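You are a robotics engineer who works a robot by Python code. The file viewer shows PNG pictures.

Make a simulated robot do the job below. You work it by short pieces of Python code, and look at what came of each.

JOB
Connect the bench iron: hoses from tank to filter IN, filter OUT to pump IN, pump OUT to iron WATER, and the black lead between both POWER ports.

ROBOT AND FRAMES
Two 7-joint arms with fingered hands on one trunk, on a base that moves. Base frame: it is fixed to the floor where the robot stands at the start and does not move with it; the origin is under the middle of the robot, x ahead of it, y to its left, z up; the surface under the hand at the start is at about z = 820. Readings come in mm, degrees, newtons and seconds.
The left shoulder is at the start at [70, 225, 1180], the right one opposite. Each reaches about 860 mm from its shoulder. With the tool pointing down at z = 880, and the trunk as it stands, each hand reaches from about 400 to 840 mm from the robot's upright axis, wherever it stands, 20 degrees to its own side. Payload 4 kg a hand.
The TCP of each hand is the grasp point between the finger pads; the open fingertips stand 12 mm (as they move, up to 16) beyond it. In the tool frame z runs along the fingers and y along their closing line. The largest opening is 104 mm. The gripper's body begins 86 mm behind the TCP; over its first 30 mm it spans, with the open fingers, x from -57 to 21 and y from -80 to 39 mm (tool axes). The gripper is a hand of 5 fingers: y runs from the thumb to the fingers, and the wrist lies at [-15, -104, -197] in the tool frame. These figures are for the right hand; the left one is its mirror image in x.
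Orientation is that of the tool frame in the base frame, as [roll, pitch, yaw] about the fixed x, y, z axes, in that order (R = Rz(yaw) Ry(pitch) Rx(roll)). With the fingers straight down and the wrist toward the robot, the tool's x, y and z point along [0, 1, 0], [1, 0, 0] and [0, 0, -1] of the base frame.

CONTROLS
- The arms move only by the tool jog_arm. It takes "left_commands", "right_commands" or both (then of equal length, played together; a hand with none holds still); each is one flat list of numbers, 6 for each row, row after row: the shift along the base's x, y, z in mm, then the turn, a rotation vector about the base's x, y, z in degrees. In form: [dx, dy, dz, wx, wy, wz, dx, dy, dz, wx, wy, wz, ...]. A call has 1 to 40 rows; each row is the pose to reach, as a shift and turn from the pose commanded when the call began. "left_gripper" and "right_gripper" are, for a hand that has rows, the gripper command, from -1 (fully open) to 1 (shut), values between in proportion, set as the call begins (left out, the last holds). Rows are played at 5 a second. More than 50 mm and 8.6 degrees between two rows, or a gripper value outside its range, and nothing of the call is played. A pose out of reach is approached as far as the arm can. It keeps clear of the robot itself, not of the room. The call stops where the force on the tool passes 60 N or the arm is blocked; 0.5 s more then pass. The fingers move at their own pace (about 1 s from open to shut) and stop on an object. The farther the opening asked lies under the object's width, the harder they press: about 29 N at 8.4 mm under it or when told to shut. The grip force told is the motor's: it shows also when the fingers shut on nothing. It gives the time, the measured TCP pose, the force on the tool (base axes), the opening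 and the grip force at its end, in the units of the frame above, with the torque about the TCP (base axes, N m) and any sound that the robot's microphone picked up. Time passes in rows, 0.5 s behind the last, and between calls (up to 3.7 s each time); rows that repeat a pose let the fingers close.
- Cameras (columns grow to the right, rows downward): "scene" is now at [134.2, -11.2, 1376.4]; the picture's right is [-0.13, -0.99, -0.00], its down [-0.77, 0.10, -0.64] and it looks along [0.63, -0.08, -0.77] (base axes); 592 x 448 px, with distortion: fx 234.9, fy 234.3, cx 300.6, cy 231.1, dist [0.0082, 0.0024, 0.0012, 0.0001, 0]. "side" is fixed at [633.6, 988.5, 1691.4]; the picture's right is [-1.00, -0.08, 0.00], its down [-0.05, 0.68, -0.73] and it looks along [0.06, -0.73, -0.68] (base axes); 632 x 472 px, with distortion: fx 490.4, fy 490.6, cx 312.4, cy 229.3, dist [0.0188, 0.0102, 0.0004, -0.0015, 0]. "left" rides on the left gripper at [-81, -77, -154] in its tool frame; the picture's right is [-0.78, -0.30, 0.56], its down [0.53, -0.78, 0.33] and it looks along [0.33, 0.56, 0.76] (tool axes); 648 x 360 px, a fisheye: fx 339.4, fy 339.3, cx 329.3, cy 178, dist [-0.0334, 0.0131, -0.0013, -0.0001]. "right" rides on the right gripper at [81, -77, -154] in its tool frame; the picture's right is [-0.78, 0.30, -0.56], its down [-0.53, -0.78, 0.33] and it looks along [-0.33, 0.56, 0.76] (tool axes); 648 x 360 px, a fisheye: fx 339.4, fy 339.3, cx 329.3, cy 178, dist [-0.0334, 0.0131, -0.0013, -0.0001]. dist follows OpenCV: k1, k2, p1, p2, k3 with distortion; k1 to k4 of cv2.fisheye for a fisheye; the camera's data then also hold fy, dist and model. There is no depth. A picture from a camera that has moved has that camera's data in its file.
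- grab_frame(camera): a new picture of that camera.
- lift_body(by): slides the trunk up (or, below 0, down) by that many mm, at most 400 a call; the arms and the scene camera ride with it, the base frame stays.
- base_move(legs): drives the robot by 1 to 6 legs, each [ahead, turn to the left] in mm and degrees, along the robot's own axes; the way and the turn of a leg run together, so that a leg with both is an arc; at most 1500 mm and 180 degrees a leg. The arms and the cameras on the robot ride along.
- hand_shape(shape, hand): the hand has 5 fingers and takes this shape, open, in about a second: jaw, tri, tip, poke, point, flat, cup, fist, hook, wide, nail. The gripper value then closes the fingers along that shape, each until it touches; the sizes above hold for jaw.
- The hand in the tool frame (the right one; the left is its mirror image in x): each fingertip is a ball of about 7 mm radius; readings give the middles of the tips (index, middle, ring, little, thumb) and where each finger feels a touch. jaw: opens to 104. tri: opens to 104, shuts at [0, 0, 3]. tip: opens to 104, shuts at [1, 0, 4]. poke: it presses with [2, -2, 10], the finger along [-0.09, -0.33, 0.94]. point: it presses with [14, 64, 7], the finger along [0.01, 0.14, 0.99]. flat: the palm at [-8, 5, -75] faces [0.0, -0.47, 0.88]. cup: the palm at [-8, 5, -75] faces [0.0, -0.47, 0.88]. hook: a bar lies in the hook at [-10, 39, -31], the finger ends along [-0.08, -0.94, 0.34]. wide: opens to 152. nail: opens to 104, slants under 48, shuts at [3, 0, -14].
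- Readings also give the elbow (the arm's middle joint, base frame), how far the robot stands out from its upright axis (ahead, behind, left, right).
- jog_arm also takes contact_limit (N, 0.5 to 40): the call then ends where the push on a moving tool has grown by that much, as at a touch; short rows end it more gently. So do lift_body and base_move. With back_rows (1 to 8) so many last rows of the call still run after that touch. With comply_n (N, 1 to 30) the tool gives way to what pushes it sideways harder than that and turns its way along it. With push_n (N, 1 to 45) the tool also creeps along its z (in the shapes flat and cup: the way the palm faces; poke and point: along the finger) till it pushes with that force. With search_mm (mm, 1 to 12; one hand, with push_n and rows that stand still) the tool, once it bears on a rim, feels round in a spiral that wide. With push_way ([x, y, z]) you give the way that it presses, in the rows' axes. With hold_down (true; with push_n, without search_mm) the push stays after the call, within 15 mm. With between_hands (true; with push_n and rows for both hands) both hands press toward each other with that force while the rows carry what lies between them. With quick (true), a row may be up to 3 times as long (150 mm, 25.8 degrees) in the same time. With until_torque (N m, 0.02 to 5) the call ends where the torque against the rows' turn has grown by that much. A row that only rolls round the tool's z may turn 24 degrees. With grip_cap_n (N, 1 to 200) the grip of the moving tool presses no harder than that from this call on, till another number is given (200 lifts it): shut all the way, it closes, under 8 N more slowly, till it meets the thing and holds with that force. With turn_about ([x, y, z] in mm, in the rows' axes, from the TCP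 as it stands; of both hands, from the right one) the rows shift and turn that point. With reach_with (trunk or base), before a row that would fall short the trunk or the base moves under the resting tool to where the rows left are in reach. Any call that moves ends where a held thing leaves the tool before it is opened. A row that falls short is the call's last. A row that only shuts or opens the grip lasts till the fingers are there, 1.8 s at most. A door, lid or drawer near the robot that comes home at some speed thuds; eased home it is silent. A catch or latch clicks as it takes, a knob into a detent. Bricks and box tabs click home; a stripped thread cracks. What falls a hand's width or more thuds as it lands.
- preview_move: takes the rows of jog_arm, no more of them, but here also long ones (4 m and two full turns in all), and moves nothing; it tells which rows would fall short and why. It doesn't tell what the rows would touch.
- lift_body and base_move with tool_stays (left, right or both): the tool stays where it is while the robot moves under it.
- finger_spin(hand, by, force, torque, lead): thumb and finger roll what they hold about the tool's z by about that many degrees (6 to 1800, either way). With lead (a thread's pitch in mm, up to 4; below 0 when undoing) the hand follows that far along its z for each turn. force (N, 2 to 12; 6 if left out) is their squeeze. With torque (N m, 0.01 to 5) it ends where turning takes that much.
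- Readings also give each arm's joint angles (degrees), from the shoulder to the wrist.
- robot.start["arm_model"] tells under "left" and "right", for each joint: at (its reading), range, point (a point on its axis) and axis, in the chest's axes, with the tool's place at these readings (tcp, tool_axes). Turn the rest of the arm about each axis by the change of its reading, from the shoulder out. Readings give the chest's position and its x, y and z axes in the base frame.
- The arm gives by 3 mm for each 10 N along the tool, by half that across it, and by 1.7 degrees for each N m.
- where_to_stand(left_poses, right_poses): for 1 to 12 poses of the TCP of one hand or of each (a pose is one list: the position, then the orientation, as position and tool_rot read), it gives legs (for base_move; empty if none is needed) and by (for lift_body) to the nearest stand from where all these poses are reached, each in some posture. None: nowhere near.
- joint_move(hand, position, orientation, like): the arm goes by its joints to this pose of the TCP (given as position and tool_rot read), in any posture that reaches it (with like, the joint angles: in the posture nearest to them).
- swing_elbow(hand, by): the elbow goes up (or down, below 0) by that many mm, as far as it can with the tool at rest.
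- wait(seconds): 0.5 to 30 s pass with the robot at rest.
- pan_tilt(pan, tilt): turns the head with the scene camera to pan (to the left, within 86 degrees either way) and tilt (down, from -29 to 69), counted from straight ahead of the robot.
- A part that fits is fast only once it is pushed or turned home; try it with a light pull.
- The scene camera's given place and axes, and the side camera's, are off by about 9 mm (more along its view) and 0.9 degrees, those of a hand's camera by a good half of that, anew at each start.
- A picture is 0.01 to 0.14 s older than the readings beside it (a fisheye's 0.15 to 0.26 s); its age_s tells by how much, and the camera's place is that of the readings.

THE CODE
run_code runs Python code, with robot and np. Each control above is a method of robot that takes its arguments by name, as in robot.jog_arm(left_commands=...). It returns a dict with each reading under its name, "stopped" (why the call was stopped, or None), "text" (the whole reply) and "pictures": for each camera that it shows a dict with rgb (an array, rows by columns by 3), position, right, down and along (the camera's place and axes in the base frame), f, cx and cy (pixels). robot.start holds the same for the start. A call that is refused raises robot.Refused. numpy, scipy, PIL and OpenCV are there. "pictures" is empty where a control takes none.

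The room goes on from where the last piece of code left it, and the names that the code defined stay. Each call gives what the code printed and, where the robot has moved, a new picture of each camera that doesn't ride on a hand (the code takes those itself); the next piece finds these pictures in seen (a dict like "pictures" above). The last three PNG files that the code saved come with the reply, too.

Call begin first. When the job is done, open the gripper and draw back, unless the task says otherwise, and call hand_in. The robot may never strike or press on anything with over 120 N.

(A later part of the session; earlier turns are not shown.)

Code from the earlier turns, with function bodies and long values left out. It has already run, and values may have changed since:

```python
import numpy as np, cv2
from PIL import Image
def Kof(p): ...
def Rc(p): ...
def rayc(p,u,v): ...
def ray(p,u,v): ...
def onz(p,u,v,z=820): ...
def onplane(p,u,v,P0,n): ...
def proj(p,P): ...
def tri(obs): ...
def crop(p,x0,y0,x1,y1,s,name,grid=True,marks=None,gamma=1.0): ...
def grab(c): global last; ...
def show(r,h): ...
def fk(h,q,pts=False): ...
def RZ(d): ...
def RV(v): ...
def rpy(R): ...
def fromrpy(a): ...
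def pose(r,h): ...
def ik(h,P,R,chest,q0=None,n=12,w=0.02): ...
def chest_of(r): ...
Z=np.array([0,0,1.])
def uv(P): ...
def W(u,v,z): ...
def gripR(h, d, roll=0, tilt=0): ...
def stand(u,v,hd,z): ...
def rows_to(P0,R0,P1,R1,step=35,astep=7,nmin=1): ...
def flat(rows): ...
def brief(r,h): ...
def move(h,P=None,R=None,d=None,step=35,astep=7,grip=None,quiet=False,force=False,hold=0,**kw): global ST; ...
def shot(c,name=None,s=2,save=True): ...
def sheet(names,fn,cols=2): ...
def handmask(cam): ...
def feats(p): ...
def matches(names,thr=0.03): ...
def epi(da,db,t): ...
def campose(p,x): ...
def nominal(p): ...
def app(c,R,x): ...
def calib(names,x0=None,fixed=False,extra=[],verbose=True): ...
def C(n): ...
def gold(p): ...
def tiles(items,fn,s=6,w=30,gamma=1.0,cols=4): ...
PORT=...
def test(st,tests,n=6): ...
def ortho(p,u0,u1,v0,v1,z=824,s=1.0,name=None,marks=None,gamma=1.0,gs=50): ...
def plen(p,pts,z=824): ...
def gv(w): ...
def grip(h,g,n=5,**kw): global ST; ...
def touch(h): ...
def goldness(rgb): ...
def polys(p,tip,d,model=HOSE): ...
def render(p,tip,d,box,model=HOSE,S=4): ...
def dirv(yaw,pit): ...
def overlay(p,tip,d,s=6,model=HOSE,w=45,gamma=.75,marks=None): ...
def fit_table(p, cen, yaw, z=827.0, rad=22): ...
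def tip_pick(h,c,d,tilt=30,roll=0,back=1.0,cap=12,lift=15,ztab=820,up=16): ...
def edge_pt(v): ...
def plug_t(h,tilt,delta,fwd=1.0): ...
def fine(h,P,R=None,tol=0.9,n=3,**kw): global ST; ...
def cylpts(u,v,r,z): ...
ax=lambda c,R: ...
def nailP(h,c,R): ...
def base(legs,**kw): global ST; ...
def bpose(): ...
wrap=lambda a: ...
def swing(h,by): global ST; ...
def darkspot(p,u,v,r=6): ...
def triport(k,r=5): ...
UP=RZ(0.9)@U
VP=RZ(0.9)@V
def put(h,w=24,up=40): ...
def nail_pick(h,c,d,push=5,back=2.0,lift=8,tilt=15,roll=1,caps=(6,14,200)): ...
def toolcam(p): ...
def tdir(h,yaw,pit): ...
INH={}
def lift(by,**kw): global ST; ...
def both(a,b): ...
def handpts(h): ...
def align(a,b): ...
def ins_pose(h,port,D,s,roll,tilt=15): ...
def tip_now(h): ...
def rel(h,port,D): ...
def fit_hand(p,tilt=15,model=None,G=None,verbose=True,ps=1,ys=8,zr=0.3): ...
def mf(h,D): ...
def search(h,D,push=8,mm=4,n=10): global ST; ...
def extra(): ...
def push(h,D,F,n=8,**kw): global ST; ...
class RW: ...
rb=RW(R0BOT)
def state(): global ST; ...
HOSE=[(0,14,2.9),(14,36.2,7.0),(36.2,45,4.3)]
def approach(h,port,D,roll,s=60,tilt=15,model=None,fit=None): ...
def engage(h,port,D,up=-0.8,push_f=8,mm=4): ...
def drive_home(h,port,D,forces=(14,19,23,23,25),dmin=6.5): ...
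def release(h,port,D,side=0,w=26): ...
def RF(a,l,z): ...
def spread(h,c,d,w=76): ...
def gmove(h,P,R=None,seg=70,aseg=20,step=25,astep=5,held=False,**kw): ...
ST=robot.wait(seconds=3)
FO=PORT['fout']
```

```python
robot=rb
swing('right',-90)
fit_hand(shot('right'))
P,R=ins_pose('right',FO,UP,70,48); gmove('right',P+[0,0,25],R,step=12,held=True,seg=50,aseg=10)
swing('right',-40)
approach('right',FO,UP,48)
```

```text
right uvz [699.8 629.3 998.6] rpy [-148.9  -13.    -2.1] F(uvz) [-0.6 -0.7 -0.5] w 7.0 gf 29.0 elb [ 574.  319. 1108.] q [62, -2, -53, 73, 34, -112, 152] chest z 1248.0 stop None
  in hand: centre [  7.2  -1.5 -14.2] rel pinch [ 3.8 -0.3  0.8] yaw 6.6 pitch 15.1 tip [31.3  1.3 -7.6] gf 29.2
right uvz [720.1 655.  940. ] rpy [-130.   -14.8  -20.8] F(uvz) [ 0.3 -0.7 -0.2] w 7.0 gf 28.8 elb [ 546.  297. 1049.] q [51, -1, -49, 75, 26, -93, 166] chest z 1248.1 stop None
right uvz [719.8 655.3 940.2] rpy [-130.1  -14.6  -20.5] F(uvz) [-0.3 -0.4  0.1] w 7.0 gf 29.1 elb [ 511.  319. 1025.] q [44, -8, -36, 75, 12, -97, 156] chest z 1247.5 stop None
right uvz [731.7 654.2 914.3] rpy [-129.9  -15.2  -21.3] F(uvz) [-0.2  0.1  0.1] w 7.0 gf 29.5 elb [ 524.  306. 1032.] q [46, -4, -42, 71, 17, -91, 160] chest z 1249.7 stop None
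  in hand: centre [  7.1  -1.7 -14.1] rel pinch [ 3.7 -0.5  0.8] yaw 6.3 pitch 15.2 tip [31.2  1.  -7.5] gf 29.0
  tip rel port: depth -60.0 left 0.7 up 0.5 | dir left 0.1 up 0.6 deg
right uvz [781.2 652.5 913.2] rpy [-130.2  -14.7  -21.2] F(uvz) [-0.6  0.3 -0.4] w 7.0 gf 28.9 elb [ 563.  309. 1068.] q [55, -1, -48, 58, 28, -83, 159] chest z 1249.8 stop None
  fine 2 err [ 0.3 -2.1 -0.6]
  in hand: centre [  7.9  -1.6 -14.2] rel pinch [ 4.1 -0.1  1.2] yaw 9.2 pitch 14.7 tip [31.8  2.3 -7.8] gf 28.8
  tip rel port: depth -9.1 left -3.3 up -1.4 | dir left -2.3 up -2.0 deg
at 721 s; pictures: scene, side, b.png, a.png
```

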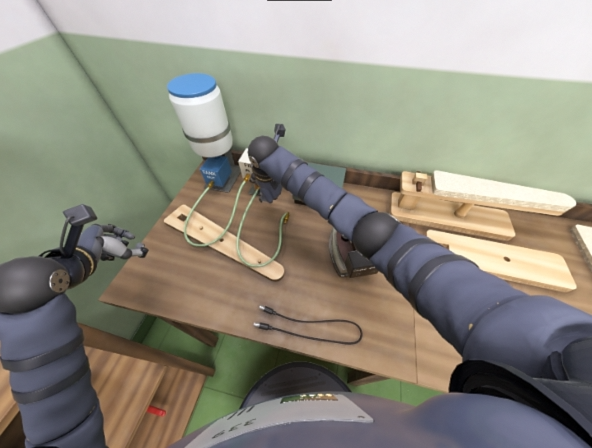

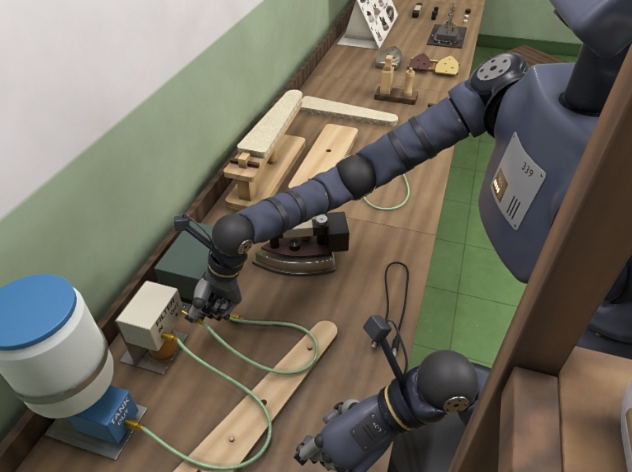

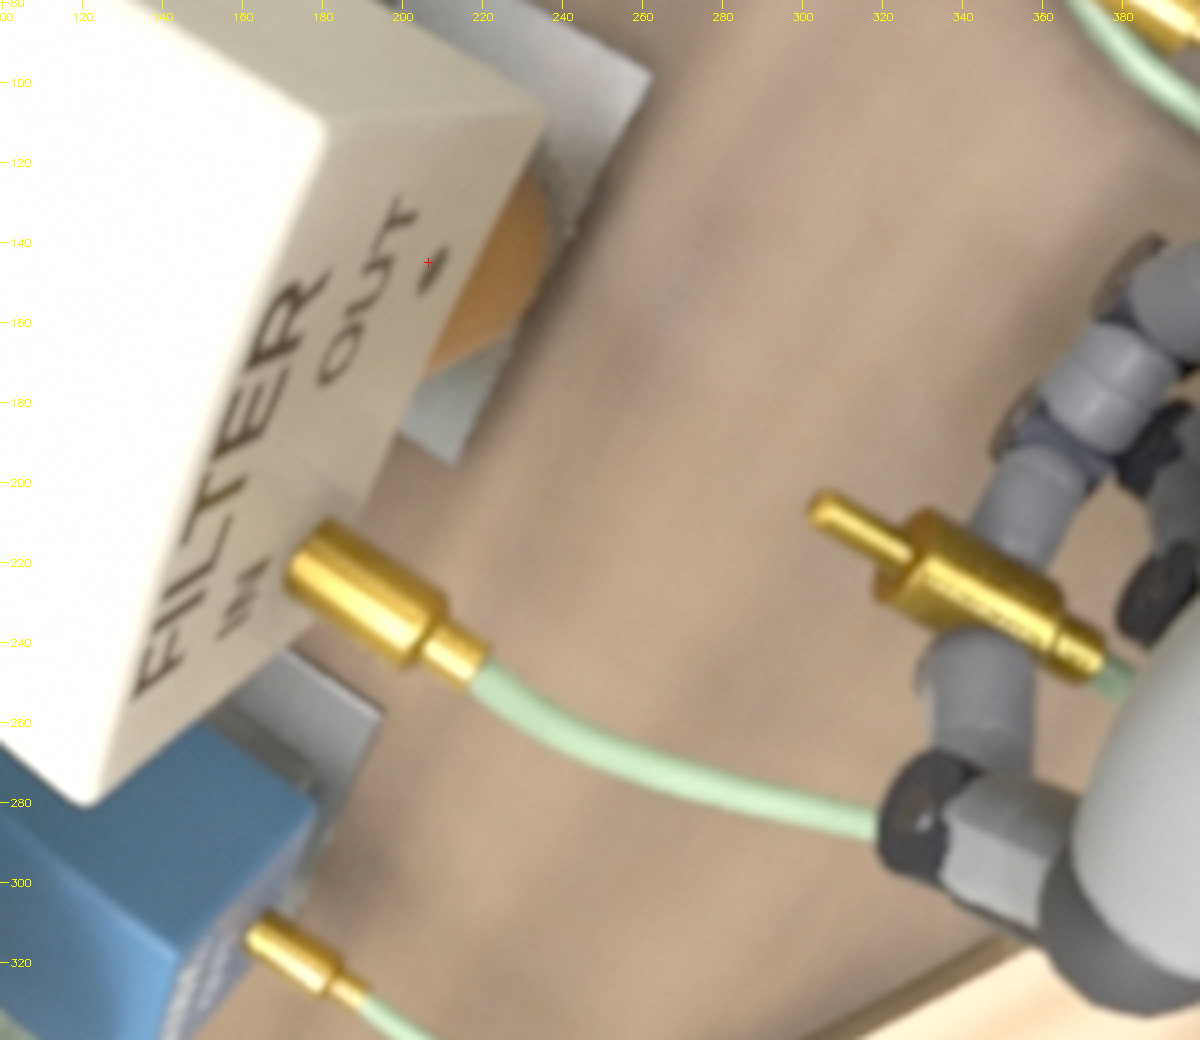

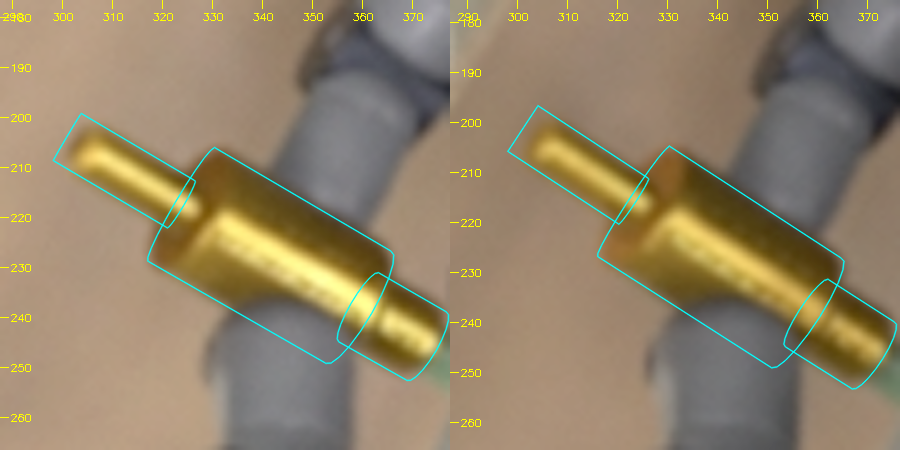

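```python
robot=rb
def rims(c,p,tip,d,x0,y0,s,model):
    a=np.cross(d,[.3,.2,1]); a/=np.linalg.norm(a); b=np.cross(d,a); t=np.linspace(0,2*np.pi,40); ring=np.outer(np.cos(t),a)+np.outer(np.sin(t),b)
    for pos,r in((model[1][0],model[1][2]),(model[1][1],model[1][2]),(0,model[0][2]*.8),(model[0][1],model[0][2]),(model[2][1],model[2][2])):
        q=proj(p,tip-d*pos+r*ring); cv2.polylines(c,[np.round(((q-[x0,y0])+.5)*s*16).astype(np.int32)],False,(0,255,255),1,cv2.LINE_AA,4)
def cands(p,pitches=(-3,3,9,15),model=None,G=None,s=7,gamma=.7):
    model=model or HOSE; out={}; ims=[]
    for pt in pitches:
        fit_hand(p,tilt=pt,ps=.2,ys=20,model=model,G=G); out[pt]=INH[p['cam']]; tip,d=out[pt]; q=toolcam(p)
        c0=proj(q,tip-d*22)[0]; x0,y0=int(c0[0]-50),int(c0[1]-33)
        c=crop(q,x0,y0,x0+100,y0+66,s,None,gamma=gamma,grid=False); rims(c,q,tip,d,x0,y0,s,model); cv2.putText(c,str(pt),(10,25),0,.8,(255,0,0),2); ims.append(c)
    if len(ims)%2: ims.append(crop(q,x0,y0,x0+100,y0+66,s,None,gamma=gamma))
    Image.fromarray(np.vstack([np.hstack(ims[i:i+2]) for i in range(0,len(ims),2)])).save('a.png'); return out
p=shot('right','I2',save=False); print(ST['right_fingertips'],ST['right_touch'])
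K=cands(p,(-3,2,7,12,17))
```

```text
[[4.0, 10.1, -14.5], [-8.8, -2.6, -58.5], [-25.0, -3.8, -64.8], [-37.4, -6.3, -69.6], [3.6, -13.1, -16.2]] [[4.1, 6.7, -14.2], None, None, None, [4.2, -8.6, -14.4]]
  in hand: centre [  7.   -1.6 -14.2] rel pinch [ 3.2 -0.1  1.1] yaw -1.3 pitch -3.0 tip [ 32.1  -2.2 -15.5] gf 29.2
  in hand: centre [  7.1  -1.6 -14.2] rel pinch [ 3.3 -0.1  1.2] yaw 1.5 pitch 2.0 tip [ 32.2  -1.  -13.3] gf 29.2
  in hand: centre [  7.4  -1.6 -14.2] rel pinch [ 3.6 -0.1  1.2] yaw 4.5 pitch 7.0 tip [ 32.2   0.3 -11.1] gf 29.2
  in hand: centre [  7.7  -1.6 -14.1] rel pinch [ 3.9 -0.1  1.2] yaw 7.5 pitch 12.0 tip [32.   1.6 -8.9] gf 29.2
  in hand: centre [  7.9  -1.7 -14.2] rel pinch [ 4.1 -0.2  1.2] yaw 10.8 pitch 17.0 tip [31.5  2.8 -6.8] gf 29.2
at 721 s; pictures: scene, side, a.png
```

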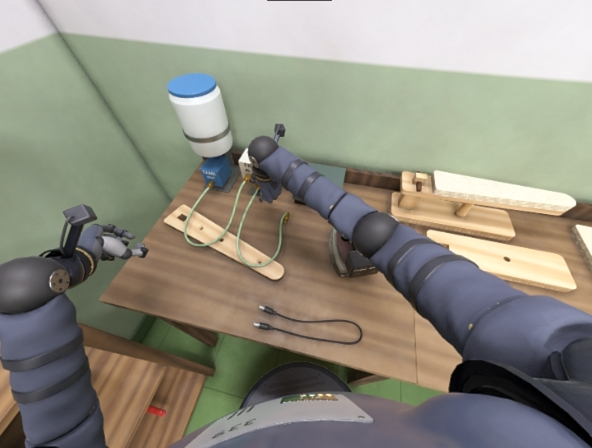

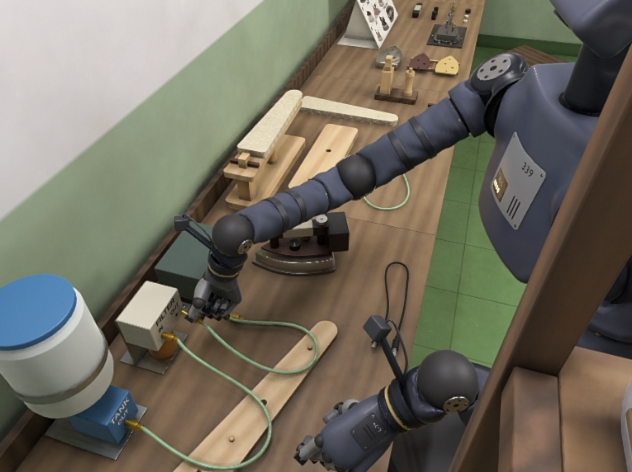

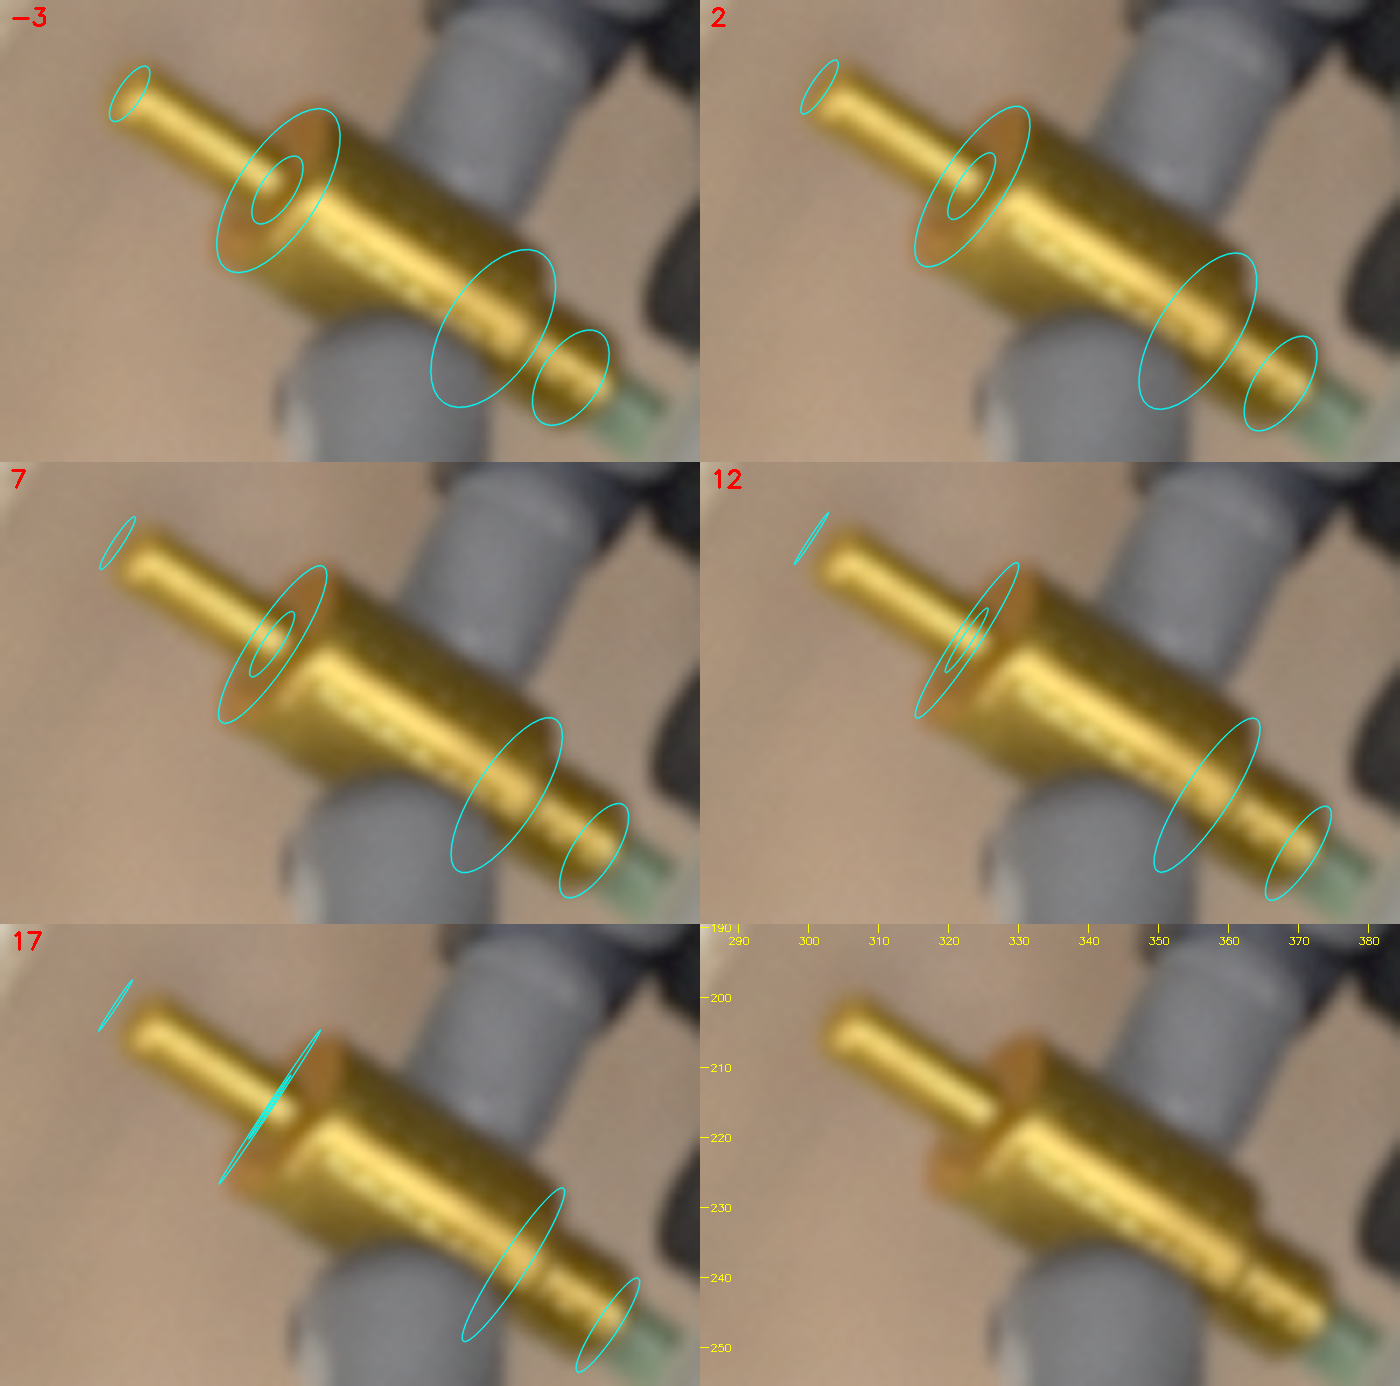

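```python
robot=rb
INH['right']=K[2]; rel('right',FO,UP)
move('right',d=-UP*15,step=5)
P,R=ins_pose('right',FO,UP,22,48,2); move('right',P,R,step=5,astep=3,contact_limit=5); fine('right',P,R)
p=shot('right','I2',save=False); K=cands(p,(-2,2,6)); INH['right']=K[2]; rel('right',FO,UP)
crop(p,200,80,460,300,4,'b.png',marks=proj(C(p),[FO]),gamma=.8)
```

```text
tip rel port: depth -10.5 left -5.2 up 4.6 | dir left -7.0 up 12.0 deg
right uvz [767.2 653.3 912.2] rpy [-130.3  -14.5  -21.3] F(uvz) [ 0.3  0.6 -0.3] w 7.0 gf 29.5 elb [ 557.  300. 1067.] q [54, -1, -50, 61, 29, -84, 162] chest z 1249.4 stop None
right uvz [764.2 653.  916. ] rpy [-131.8   -2.2  -14.2] F(uvz) [ 0.4 -0.6  0.6] w 7.0 gf 29.3 elb [ 576.  314. 1103.] q [62, -2, -50, 48, 45, -86, 149] chest z 1249.2 stop None
  fine 2 err [ 0.3  1.4 -0.8]
  in hand: centre [  6.   -1.7 -14.2] rel pinch [ 2.4 -0.3  0.9] yaw -2.7 pitch -2.0 tip [ 31.1  -2.9 -15.1] gf 29.1
  in hand: centre [  6.1  -1.7 -14.2] rel pinch [ 2.5 -0.3  1. ] yaw -0.5 pitch 2.0 tip [ 31.2  -1.9 -13.3] gf 29.1
  in hand: centre [  6.3  -1.7 -14.1] rel pinch [ 2.7 -0.3  1. ] yaw 1.9 pitch 6.0 tip [ 31.3  -0.9 -11.5] gf 29.1
  tip rel port: depth -22.6 left 2.1 up -0.1 | dir left 1.2 up 1.3 deg
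at 727 s; pictures: scene, side, a.png, b.png
```

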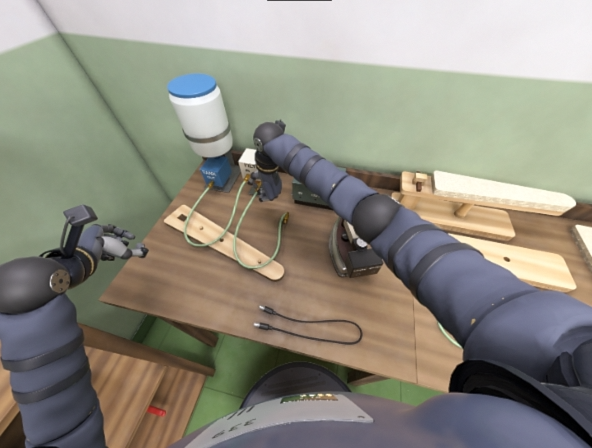

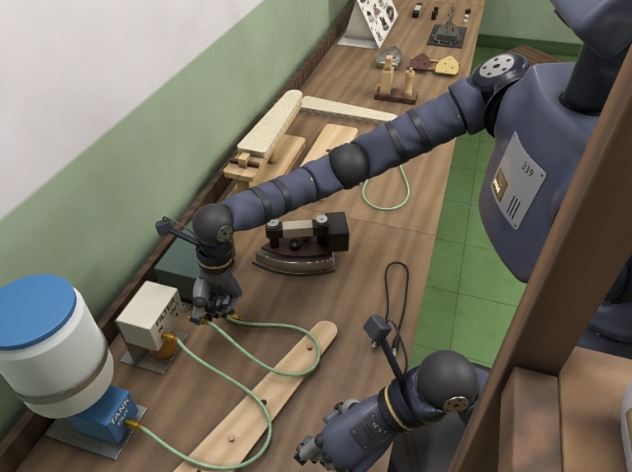

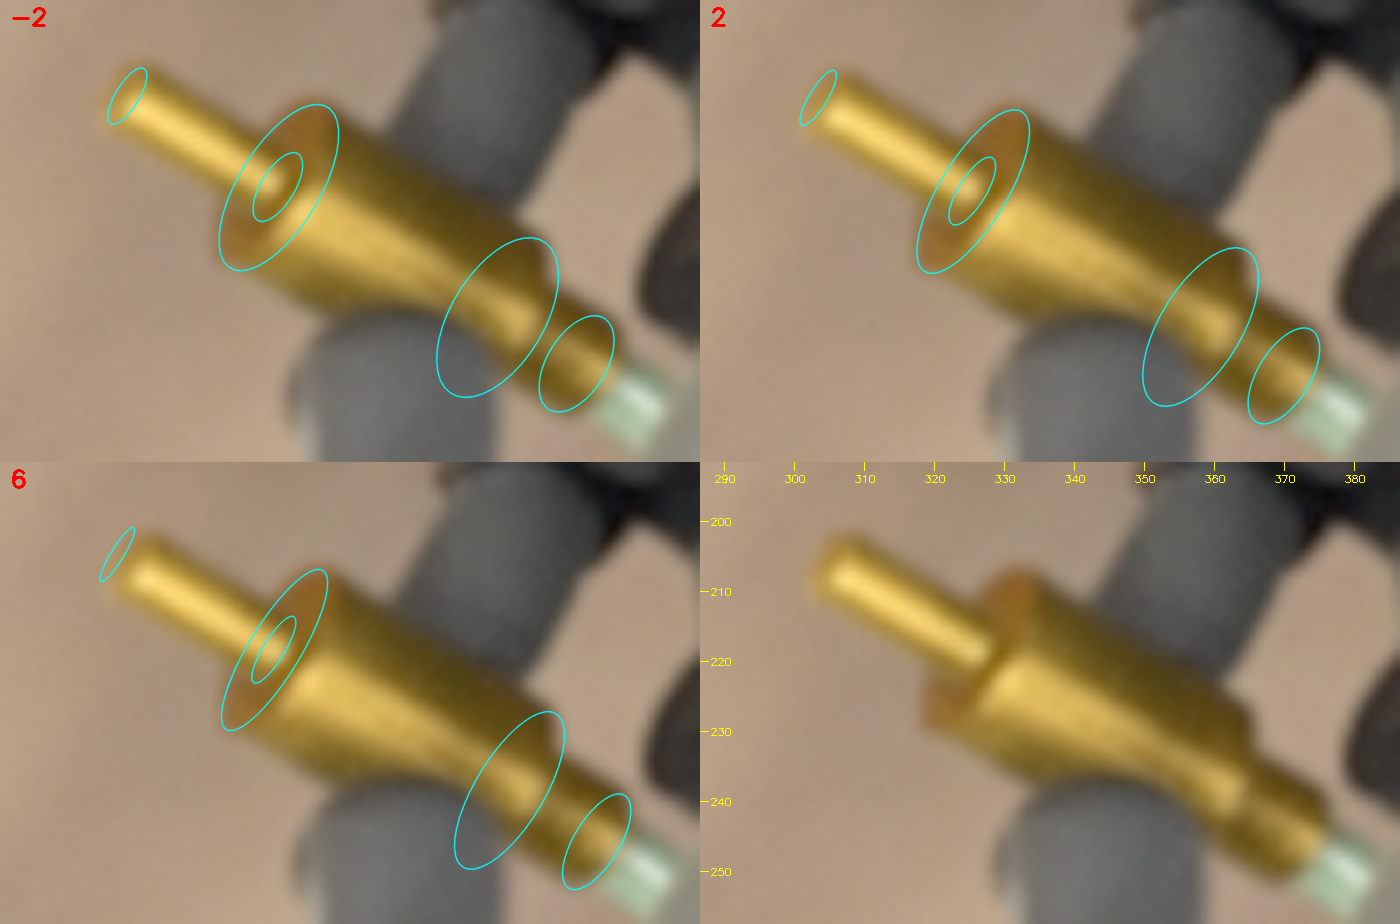

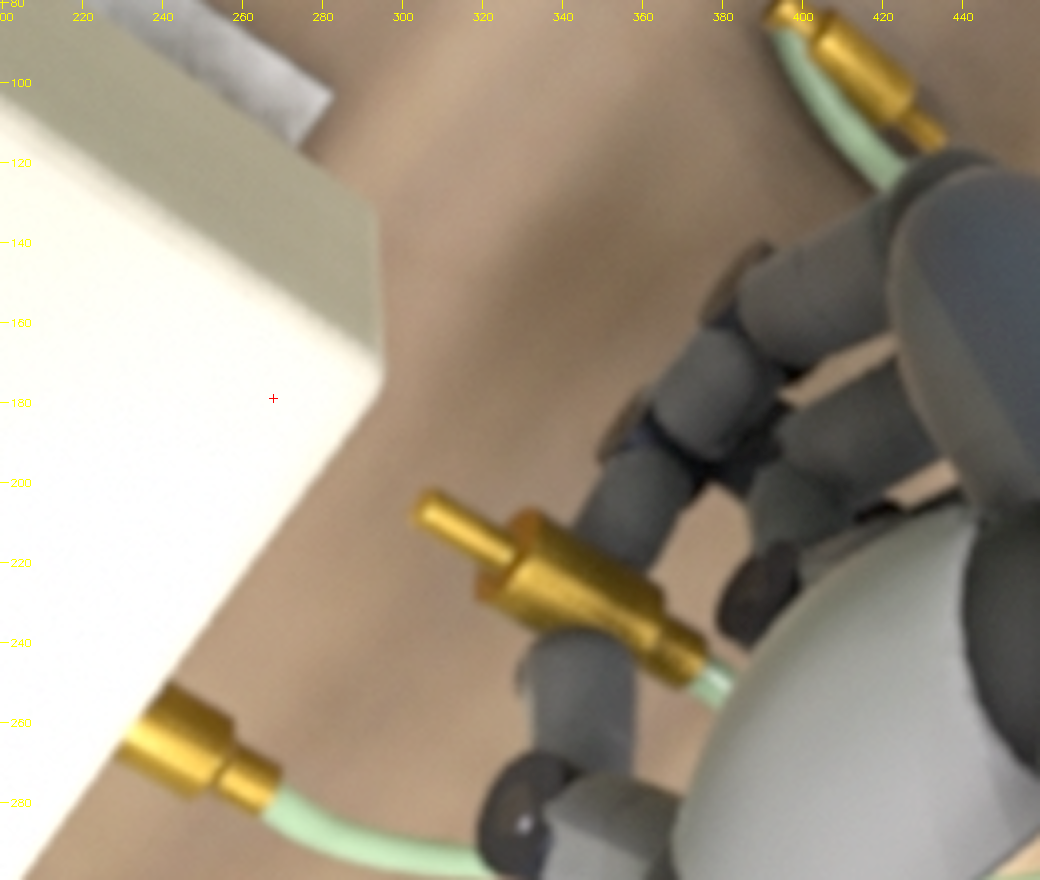

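```python
robot=rb
print(robot.preview_move(right_commands=[float(x) for x in np.r_[UP*48,0,0,0]])['text'].split('\n')[0])
FO2=FO+0.7*VP+0.6*Z
engage('right',FO2,UP,up=0)
```

```text
every row is in reach
  tip rel port: depth -22.6 left 1.4 up -0.7 | dir left 1.2 up 1.3 deg
  tip rel port: depth -4.8 left -0.8 up -0.4 | dir left 1.4 up 1.3 deg
  tip rel port: depth -4.8 left -1.0 up -0.3 | dir left 1.2 up 1.3 deg
  tip rel port: depth -4.8 left -1.2 up -0.3 | dir left 1.2 up 1.4 deg
right uvz [793.7 654.5 914. ] rpy [-131.8   -2.3  -14.4] F(uvz) [-0.8 -1.  -1. ] w 6.9 gf 28.9 elb [ 588.  326. 1149.] q [71, -2, -68, 36, 64, -77, 147] chest z 1248.2 stop stopped in row 8 (right hand): the force on the tool changed by as much as was asked; the commanded pose now lies on the row's line, as far along as the tool got
  tip rel port: depth 4.8 left 0.7 up -1.1 | dir left 1.1 up 1.3 deg
  force along -0.8 left -1.0 up -1.0 | sound None []
at 732 s; pictures: scene, side, a.png
```

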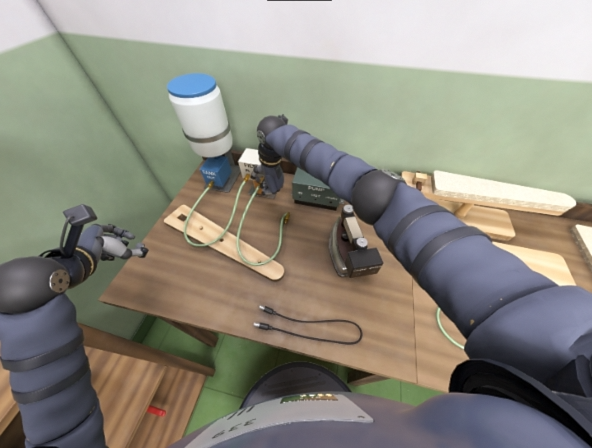

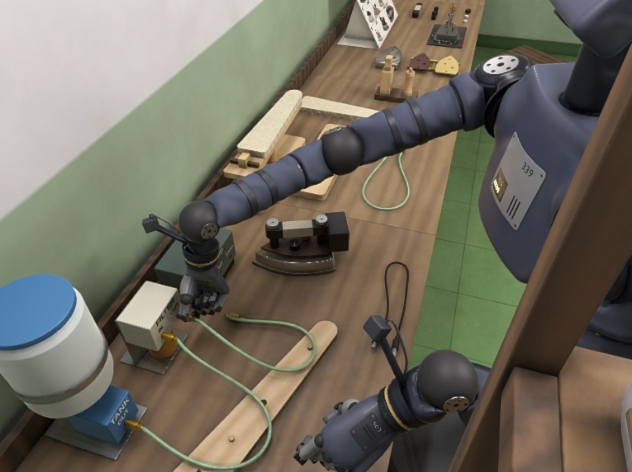

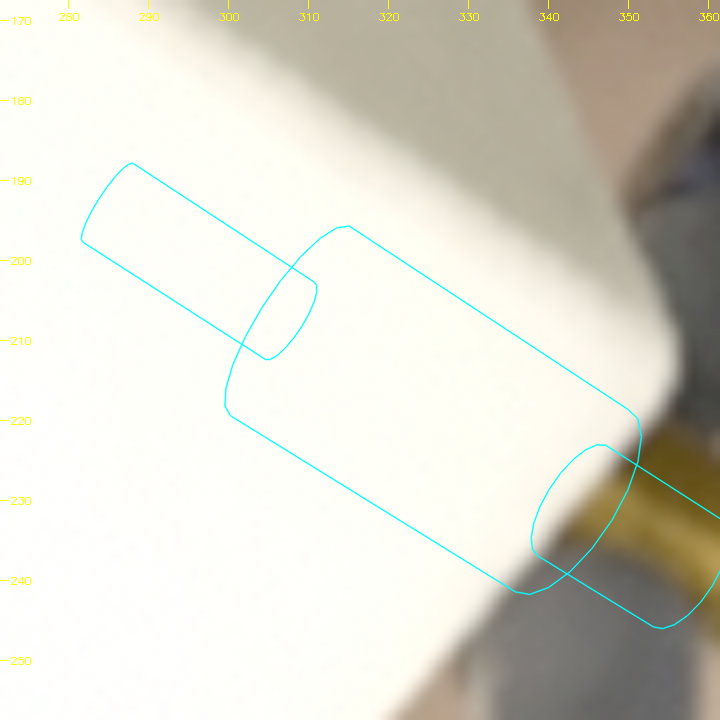

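```python
robot=rb
ok=drive_home('right',FO2,UP); print(ok)
push('right',UP,1,n=8); mf('right',UP)
p=shot('right','I5',save=False); crop(p,200,80,560,360,3,'a.png',gamma=.8)
```

```text
right uvz [797.  655.4 915. ] rpy [-131.8   -2.2  -14.4] F(uvz) [-5.6 -2.6 -2.1] w 6.9 gf 28.8 elb [ 587.  335. 1152.] q [72, -3, -67, 32, 65, -76, 144] chest z 1249.2 stop None
  tips [3.2, 10.3, -13.6] [3.3, -12.9, -15.8] touch [[4.2, 6.4, -14.4], None, None, None, [3.0, -8.3, -15.7]]

  tip rel port: depth 8.2 left 1.5 up -0.2 | dir left 1.1 up 1.2 deg
  >> HEARD snap at 735.5
right uvz [802.4 656.2 913.9] rpy [-131.8   -2.1  -14.4] F(uvz) [-9.7 -2.6 -2.1] w 6.9 gf 28.9 elb [ 586.  339. 1158.] q [72, -5, -66, 28, 65, -75, 143] chest z 1249.3 stop None
  tips [3.2, 10.3, -13.6] [1.5, -12.7, -16.0] touch [[4.6, 7.4, -14.0], None, None, None, [1.9, -8.3, -15.3]]
heard: snap
  tip rel port: depth 13.6 left 2.2 up -1.3 | dir left 1.1 up 1.1 deg
True
right uvz [801.3 656.2 914.1] rpy [-131.9   -2.2  -14.3] F(uvz) [-1.5 -0.5 -2.5] w 7.1 gf 30.0 elb [ 585.  334. 1152.] q [72, -4, -67, 31, 65, -76, 144] chest z 1249.1 stop None
  tips [3.2, 10.3, -13.6] [3.3, -12.9, -15.3] touch [[3.8, 6.5, -13.9], None, None, None, [2.6, -7.3, -15.0]]

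  force along -3.0 left -1.5 up -2.5 | sound None []
at 738 s; pictures: scene, side, a.png
```

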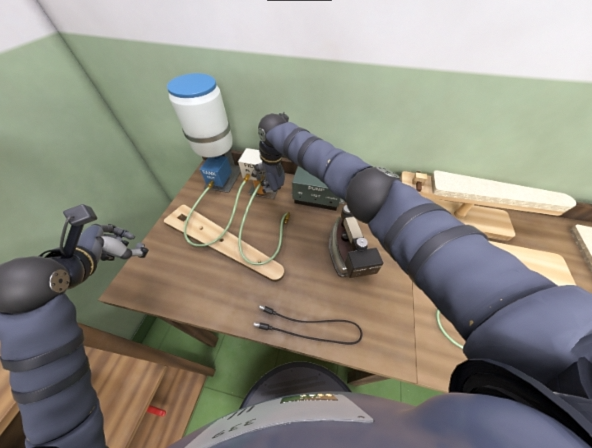

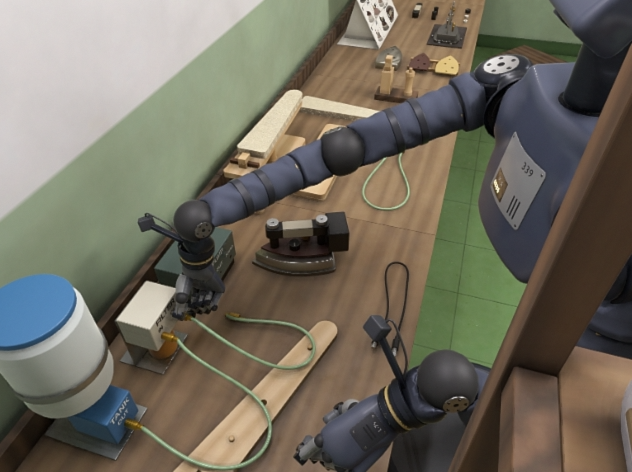

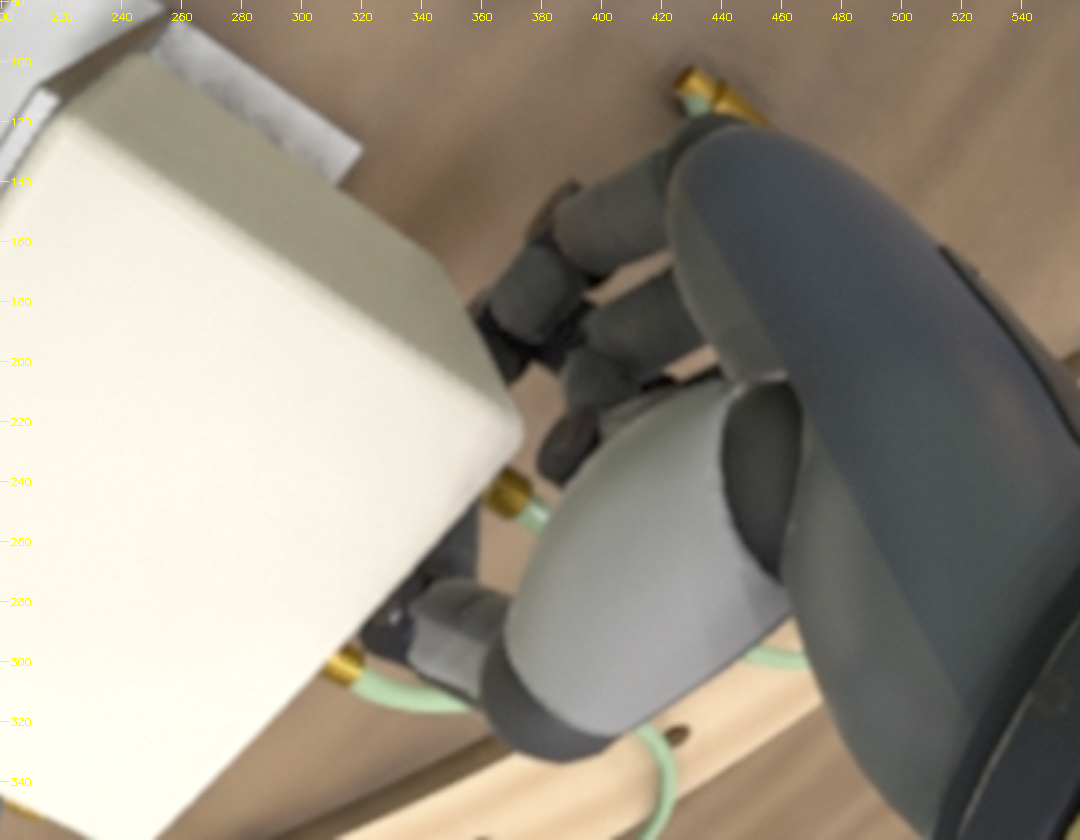

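```python
robot=rb
def release(h,port,D,w=26,seat=14,back=50,up=30):
    if seat: push(h,D,seat,n=6); rel(h,port,D); push(h,D,1,n=7)
    move(h,d=-D*7,step=1,contact_limit=6,hold=2); rel(h,port,D); state(); mf(h,D)
    move(h,d=D*1.0,step=1,hold=1,quiet=True)
    grip(h,gv(w),n=5)
    zt=pose(ST,h)[1][:,2]; zt=zt-(zt@D)*D; zt/=np.linalg.norm(zt)
    move(h,d=-D*5-zt*20,step=4,contact_limit=6)
    move(h,d=-D*back+Z*up,step=12)
    p=shot(h,'I9',save=False)
    Image.fromarray(overlay(C(p),port+15*D,D,s=8,w=50,gamma=.7)).save('a.png')
release('right',FO2,UP,back=70)
```

```text
right uvz [803.9 655.6 915.4] rpy [-131.8   -2.2  -14.4] F(uvz) [-13.8  -4.6  -3.9] w 7.1 gf 29.7 elb [ 581.  346. 1159.] q [72, -5, -66, 26, 65, -75, 141] chest z 1248.9 stop None
  tips [3.2, 10.3, -13.6] [2.0, -12.4, -15.9] touch [[3.6, 6.7, -14.0], None, None, None, [2.1, -8.2, -16.5]]

  tip rel port: depth 15.1 left 1.6 up 0.2 | dir left 1.1 up 1.2 deg
right uvz [803.1 655.5 915. ] rpy [-131.8   -2.2  -14.2] F(uvz) [-0.1 -1.3 -0.8] w 7.1 gf 28.9 elb [ 586.  337. 1155.] q [72, -4, -66, 30, 64, -76, 143] chest z 1248.2 stop None
  tips [3.2, 10.3, -13.6] [2.8, -13.5, -15.9] touch [[4.0, 6.4, -13.6], None, None, None, [3.0, -8.2, -15.9]]

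right uvz [802.2 654.7 914.6] rpy [-131.8   -2.2  -14.2] F(uvz) [ 2.9 -0.3 -1. ] w 6.9 gf 29.0 elb [ 593.  334. 1164.] q [73, -3, -73, 31, 71, -74, 144] chest z 1250.4 stop stopped in row 5 (right hand): the force on the tool changed by as much as was asked; the commanded pose now lies on the row's line, as far along as the tool got
  tip rel port: depth 13.3 left 0.9 up -0.6 | dir left 1.3 up 1.2 deg
  force along 3.2 left -0.1 up -1.2 | sound None []
right uvz [802.4 654.9 914.2] rpy [-132.    -2.4  -14.3] F(uvz) [-0.5 -0.  -0.1] w 26.8 gf 0.1 elb [ 587.  335. 1162.] q [73, -3, -73, 30, 71, -74, 144] chest z 1250.6 stop None
  tips [[2.7, 20.9, -14.3], [-8.8, -4.3, -48.3]] [1.8, -21.1, -15.4] touch None
right uvz [796.7 641.1 929.2] rpy [-132.    -2.4  -14.3] F(uvz) [-0.6 -0.7  0. ] w 26.8 gf 0.2 elb [ 608.  302. 1165.] q [74, 3, -76, 42, 73, -76, 150] chest z 1250.1 stop None
right uvz [726.  639.3 958.1] rpy [-131.9   -2.5  -14.5] F(uvz) [ 0.9  0.1 -0.5] w 26.8 gf 0.1 elb [ 621.  260. 1158.] q [73, 10, -76, 67, 70, -82, 167] chest z 1250.1 stop None
at 750 s; pictures: scene, side, a.png
```

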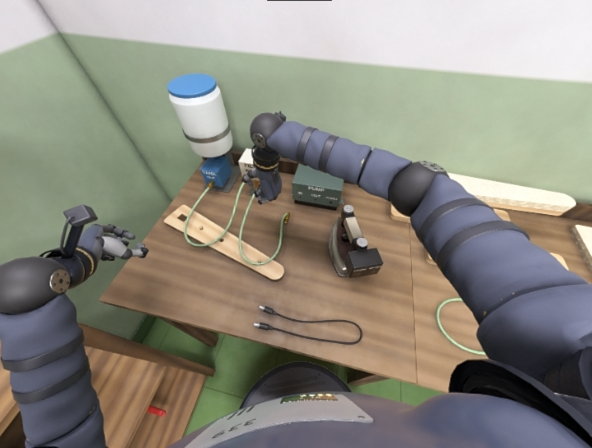

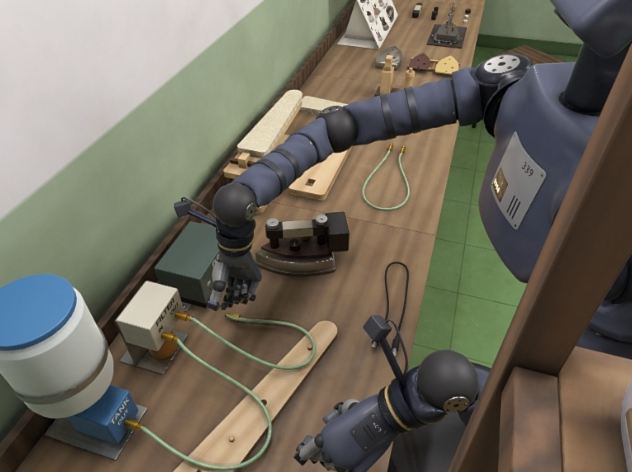

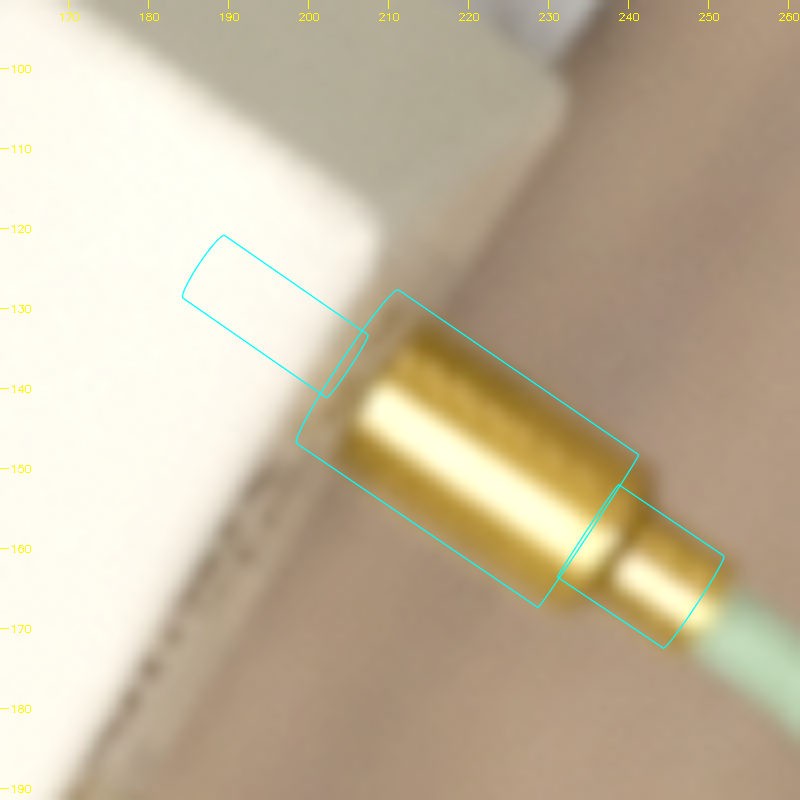

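```python
robot=rb
swing('right',-40)
gmove('right',W(715,530,930),gripR('right',dirv(50,0),0,10),seg=50,aseg=12)
p=shot('right','G8'); ortho(C(p),640,830,450,640,z=827,s=4,gs=10,name='b.png')
```

```text
right uvz [727.5 640.3 957.1] rpy [-132.    -2.2  -14.2] F(uvz) [ 0.4 -0.1  0.6] w 26.8 gf 0.1 elb [ 602.  270. 1123.] q [66, 8, -64, 67, 60, -88, 164] chest z 1251.3 stop None
right uvz [716.1 530.9 930.8] rpy [180.  -10.1  35.5] F(uvz) [0.5 0.1 0.9] w 26.8 gf 0.0 elb [ 623.  254. 1160.] q [74, 12, -92, 85, 43, -105, 138] chest z 1251.1 stop None
at 758 s; pictures: scene, side, G8.png, b.png
```

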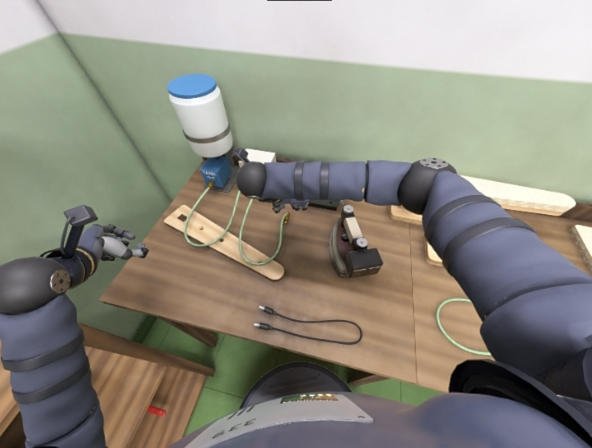

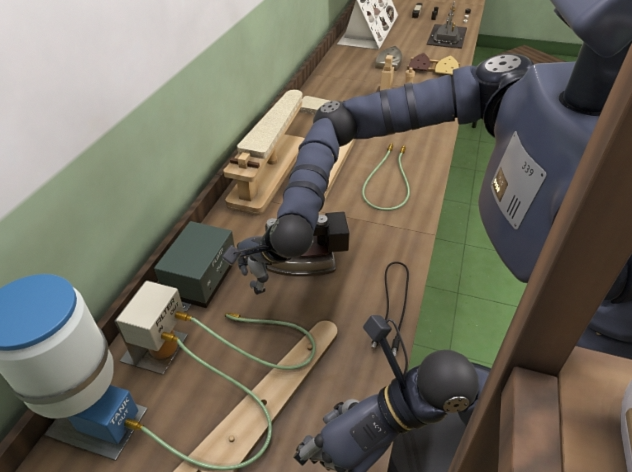

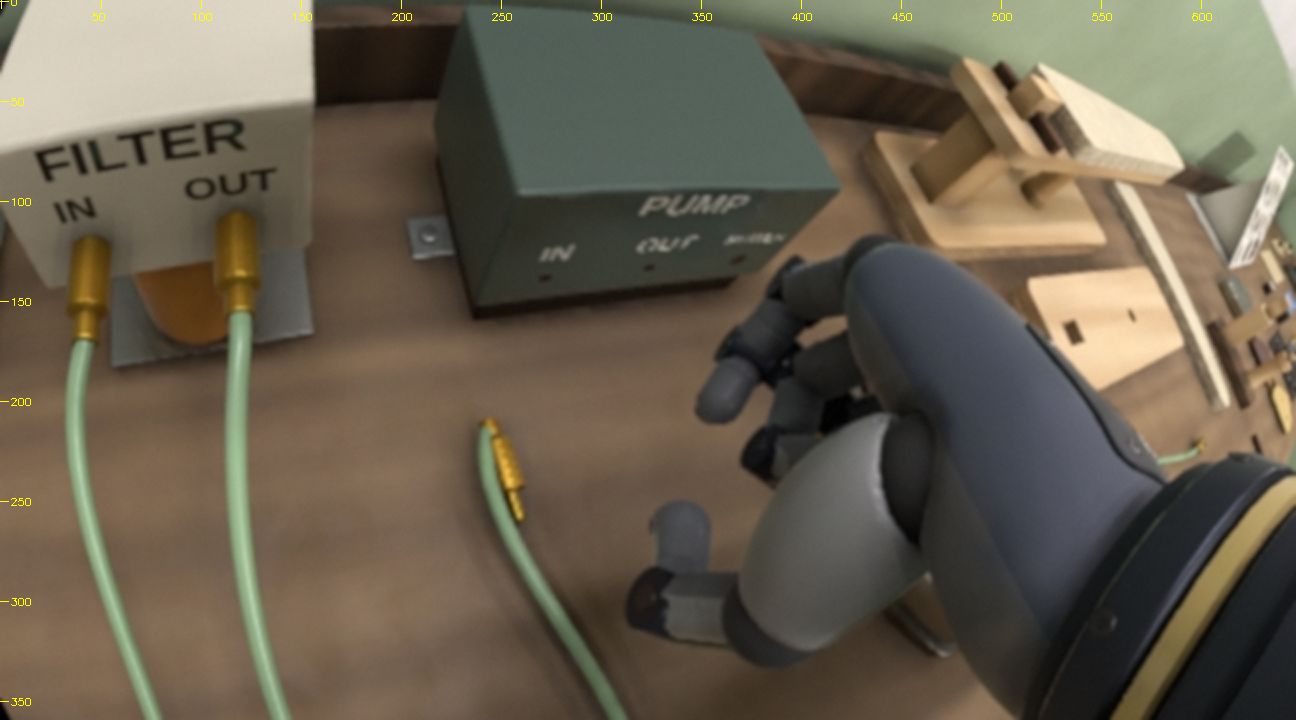

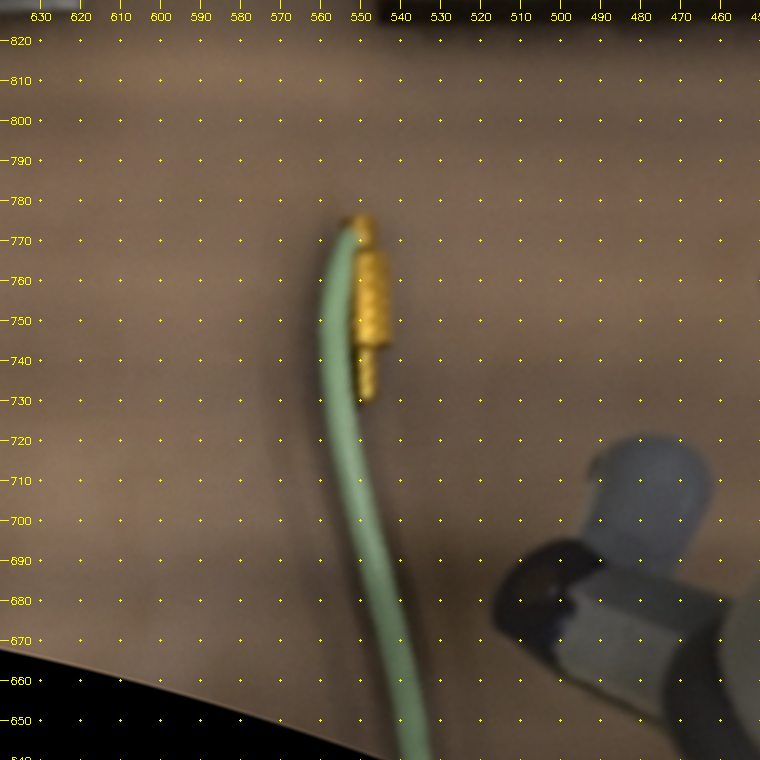

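```python
robot=rb
import inspect
robot=rb
robot=rb
p=shot('right','R0',save=False); s=shot('scene','S0',save=False); sd=shot('side','D0',save=False)
Image.fromarray(cv2.resize(p['rgb'],None,fx=2,fy=2,interpolation=cv2.INTER_CUBIC)).save('a.png')
ortho(C(p),640,860,440,660,z=827,s=4,name='b.png',gamma=.8,gs=20)
Image.fromarray(cv2.resize(s['rgb'],None,fx=2,fy=2,interpolation=cv2.INTER_CUBIC)).save('c.png')
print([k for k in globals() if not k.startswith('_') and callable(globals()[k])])
```

```text
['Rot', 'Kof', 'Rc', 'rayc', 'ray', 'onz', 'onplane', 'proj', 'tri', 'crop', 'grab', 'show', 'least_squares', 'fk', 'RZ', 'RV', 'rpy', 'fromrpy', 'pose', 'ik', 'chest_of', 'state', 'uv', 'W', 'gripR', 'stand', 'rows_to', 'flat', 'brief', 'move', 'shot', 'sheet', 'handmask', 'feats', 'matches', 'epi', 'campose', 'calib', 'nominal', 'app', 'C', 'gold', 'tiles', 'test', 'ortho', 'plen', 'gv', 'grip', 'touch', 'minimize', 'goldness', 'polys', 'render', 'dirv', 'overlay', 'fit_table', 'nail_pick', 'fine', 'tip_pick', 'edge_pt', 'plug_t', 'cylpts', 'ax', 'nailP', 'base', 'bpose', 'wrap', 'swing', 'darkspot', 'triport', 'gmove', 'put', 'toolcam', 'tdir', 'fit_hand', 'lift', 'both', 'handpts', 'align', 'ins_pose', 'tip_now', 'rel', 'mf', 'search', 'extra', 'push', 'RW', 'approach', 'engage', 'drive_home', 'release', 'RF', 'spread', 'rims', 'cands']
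at 760 s; pictures: scene, side, a.png, b.png, c.png
```

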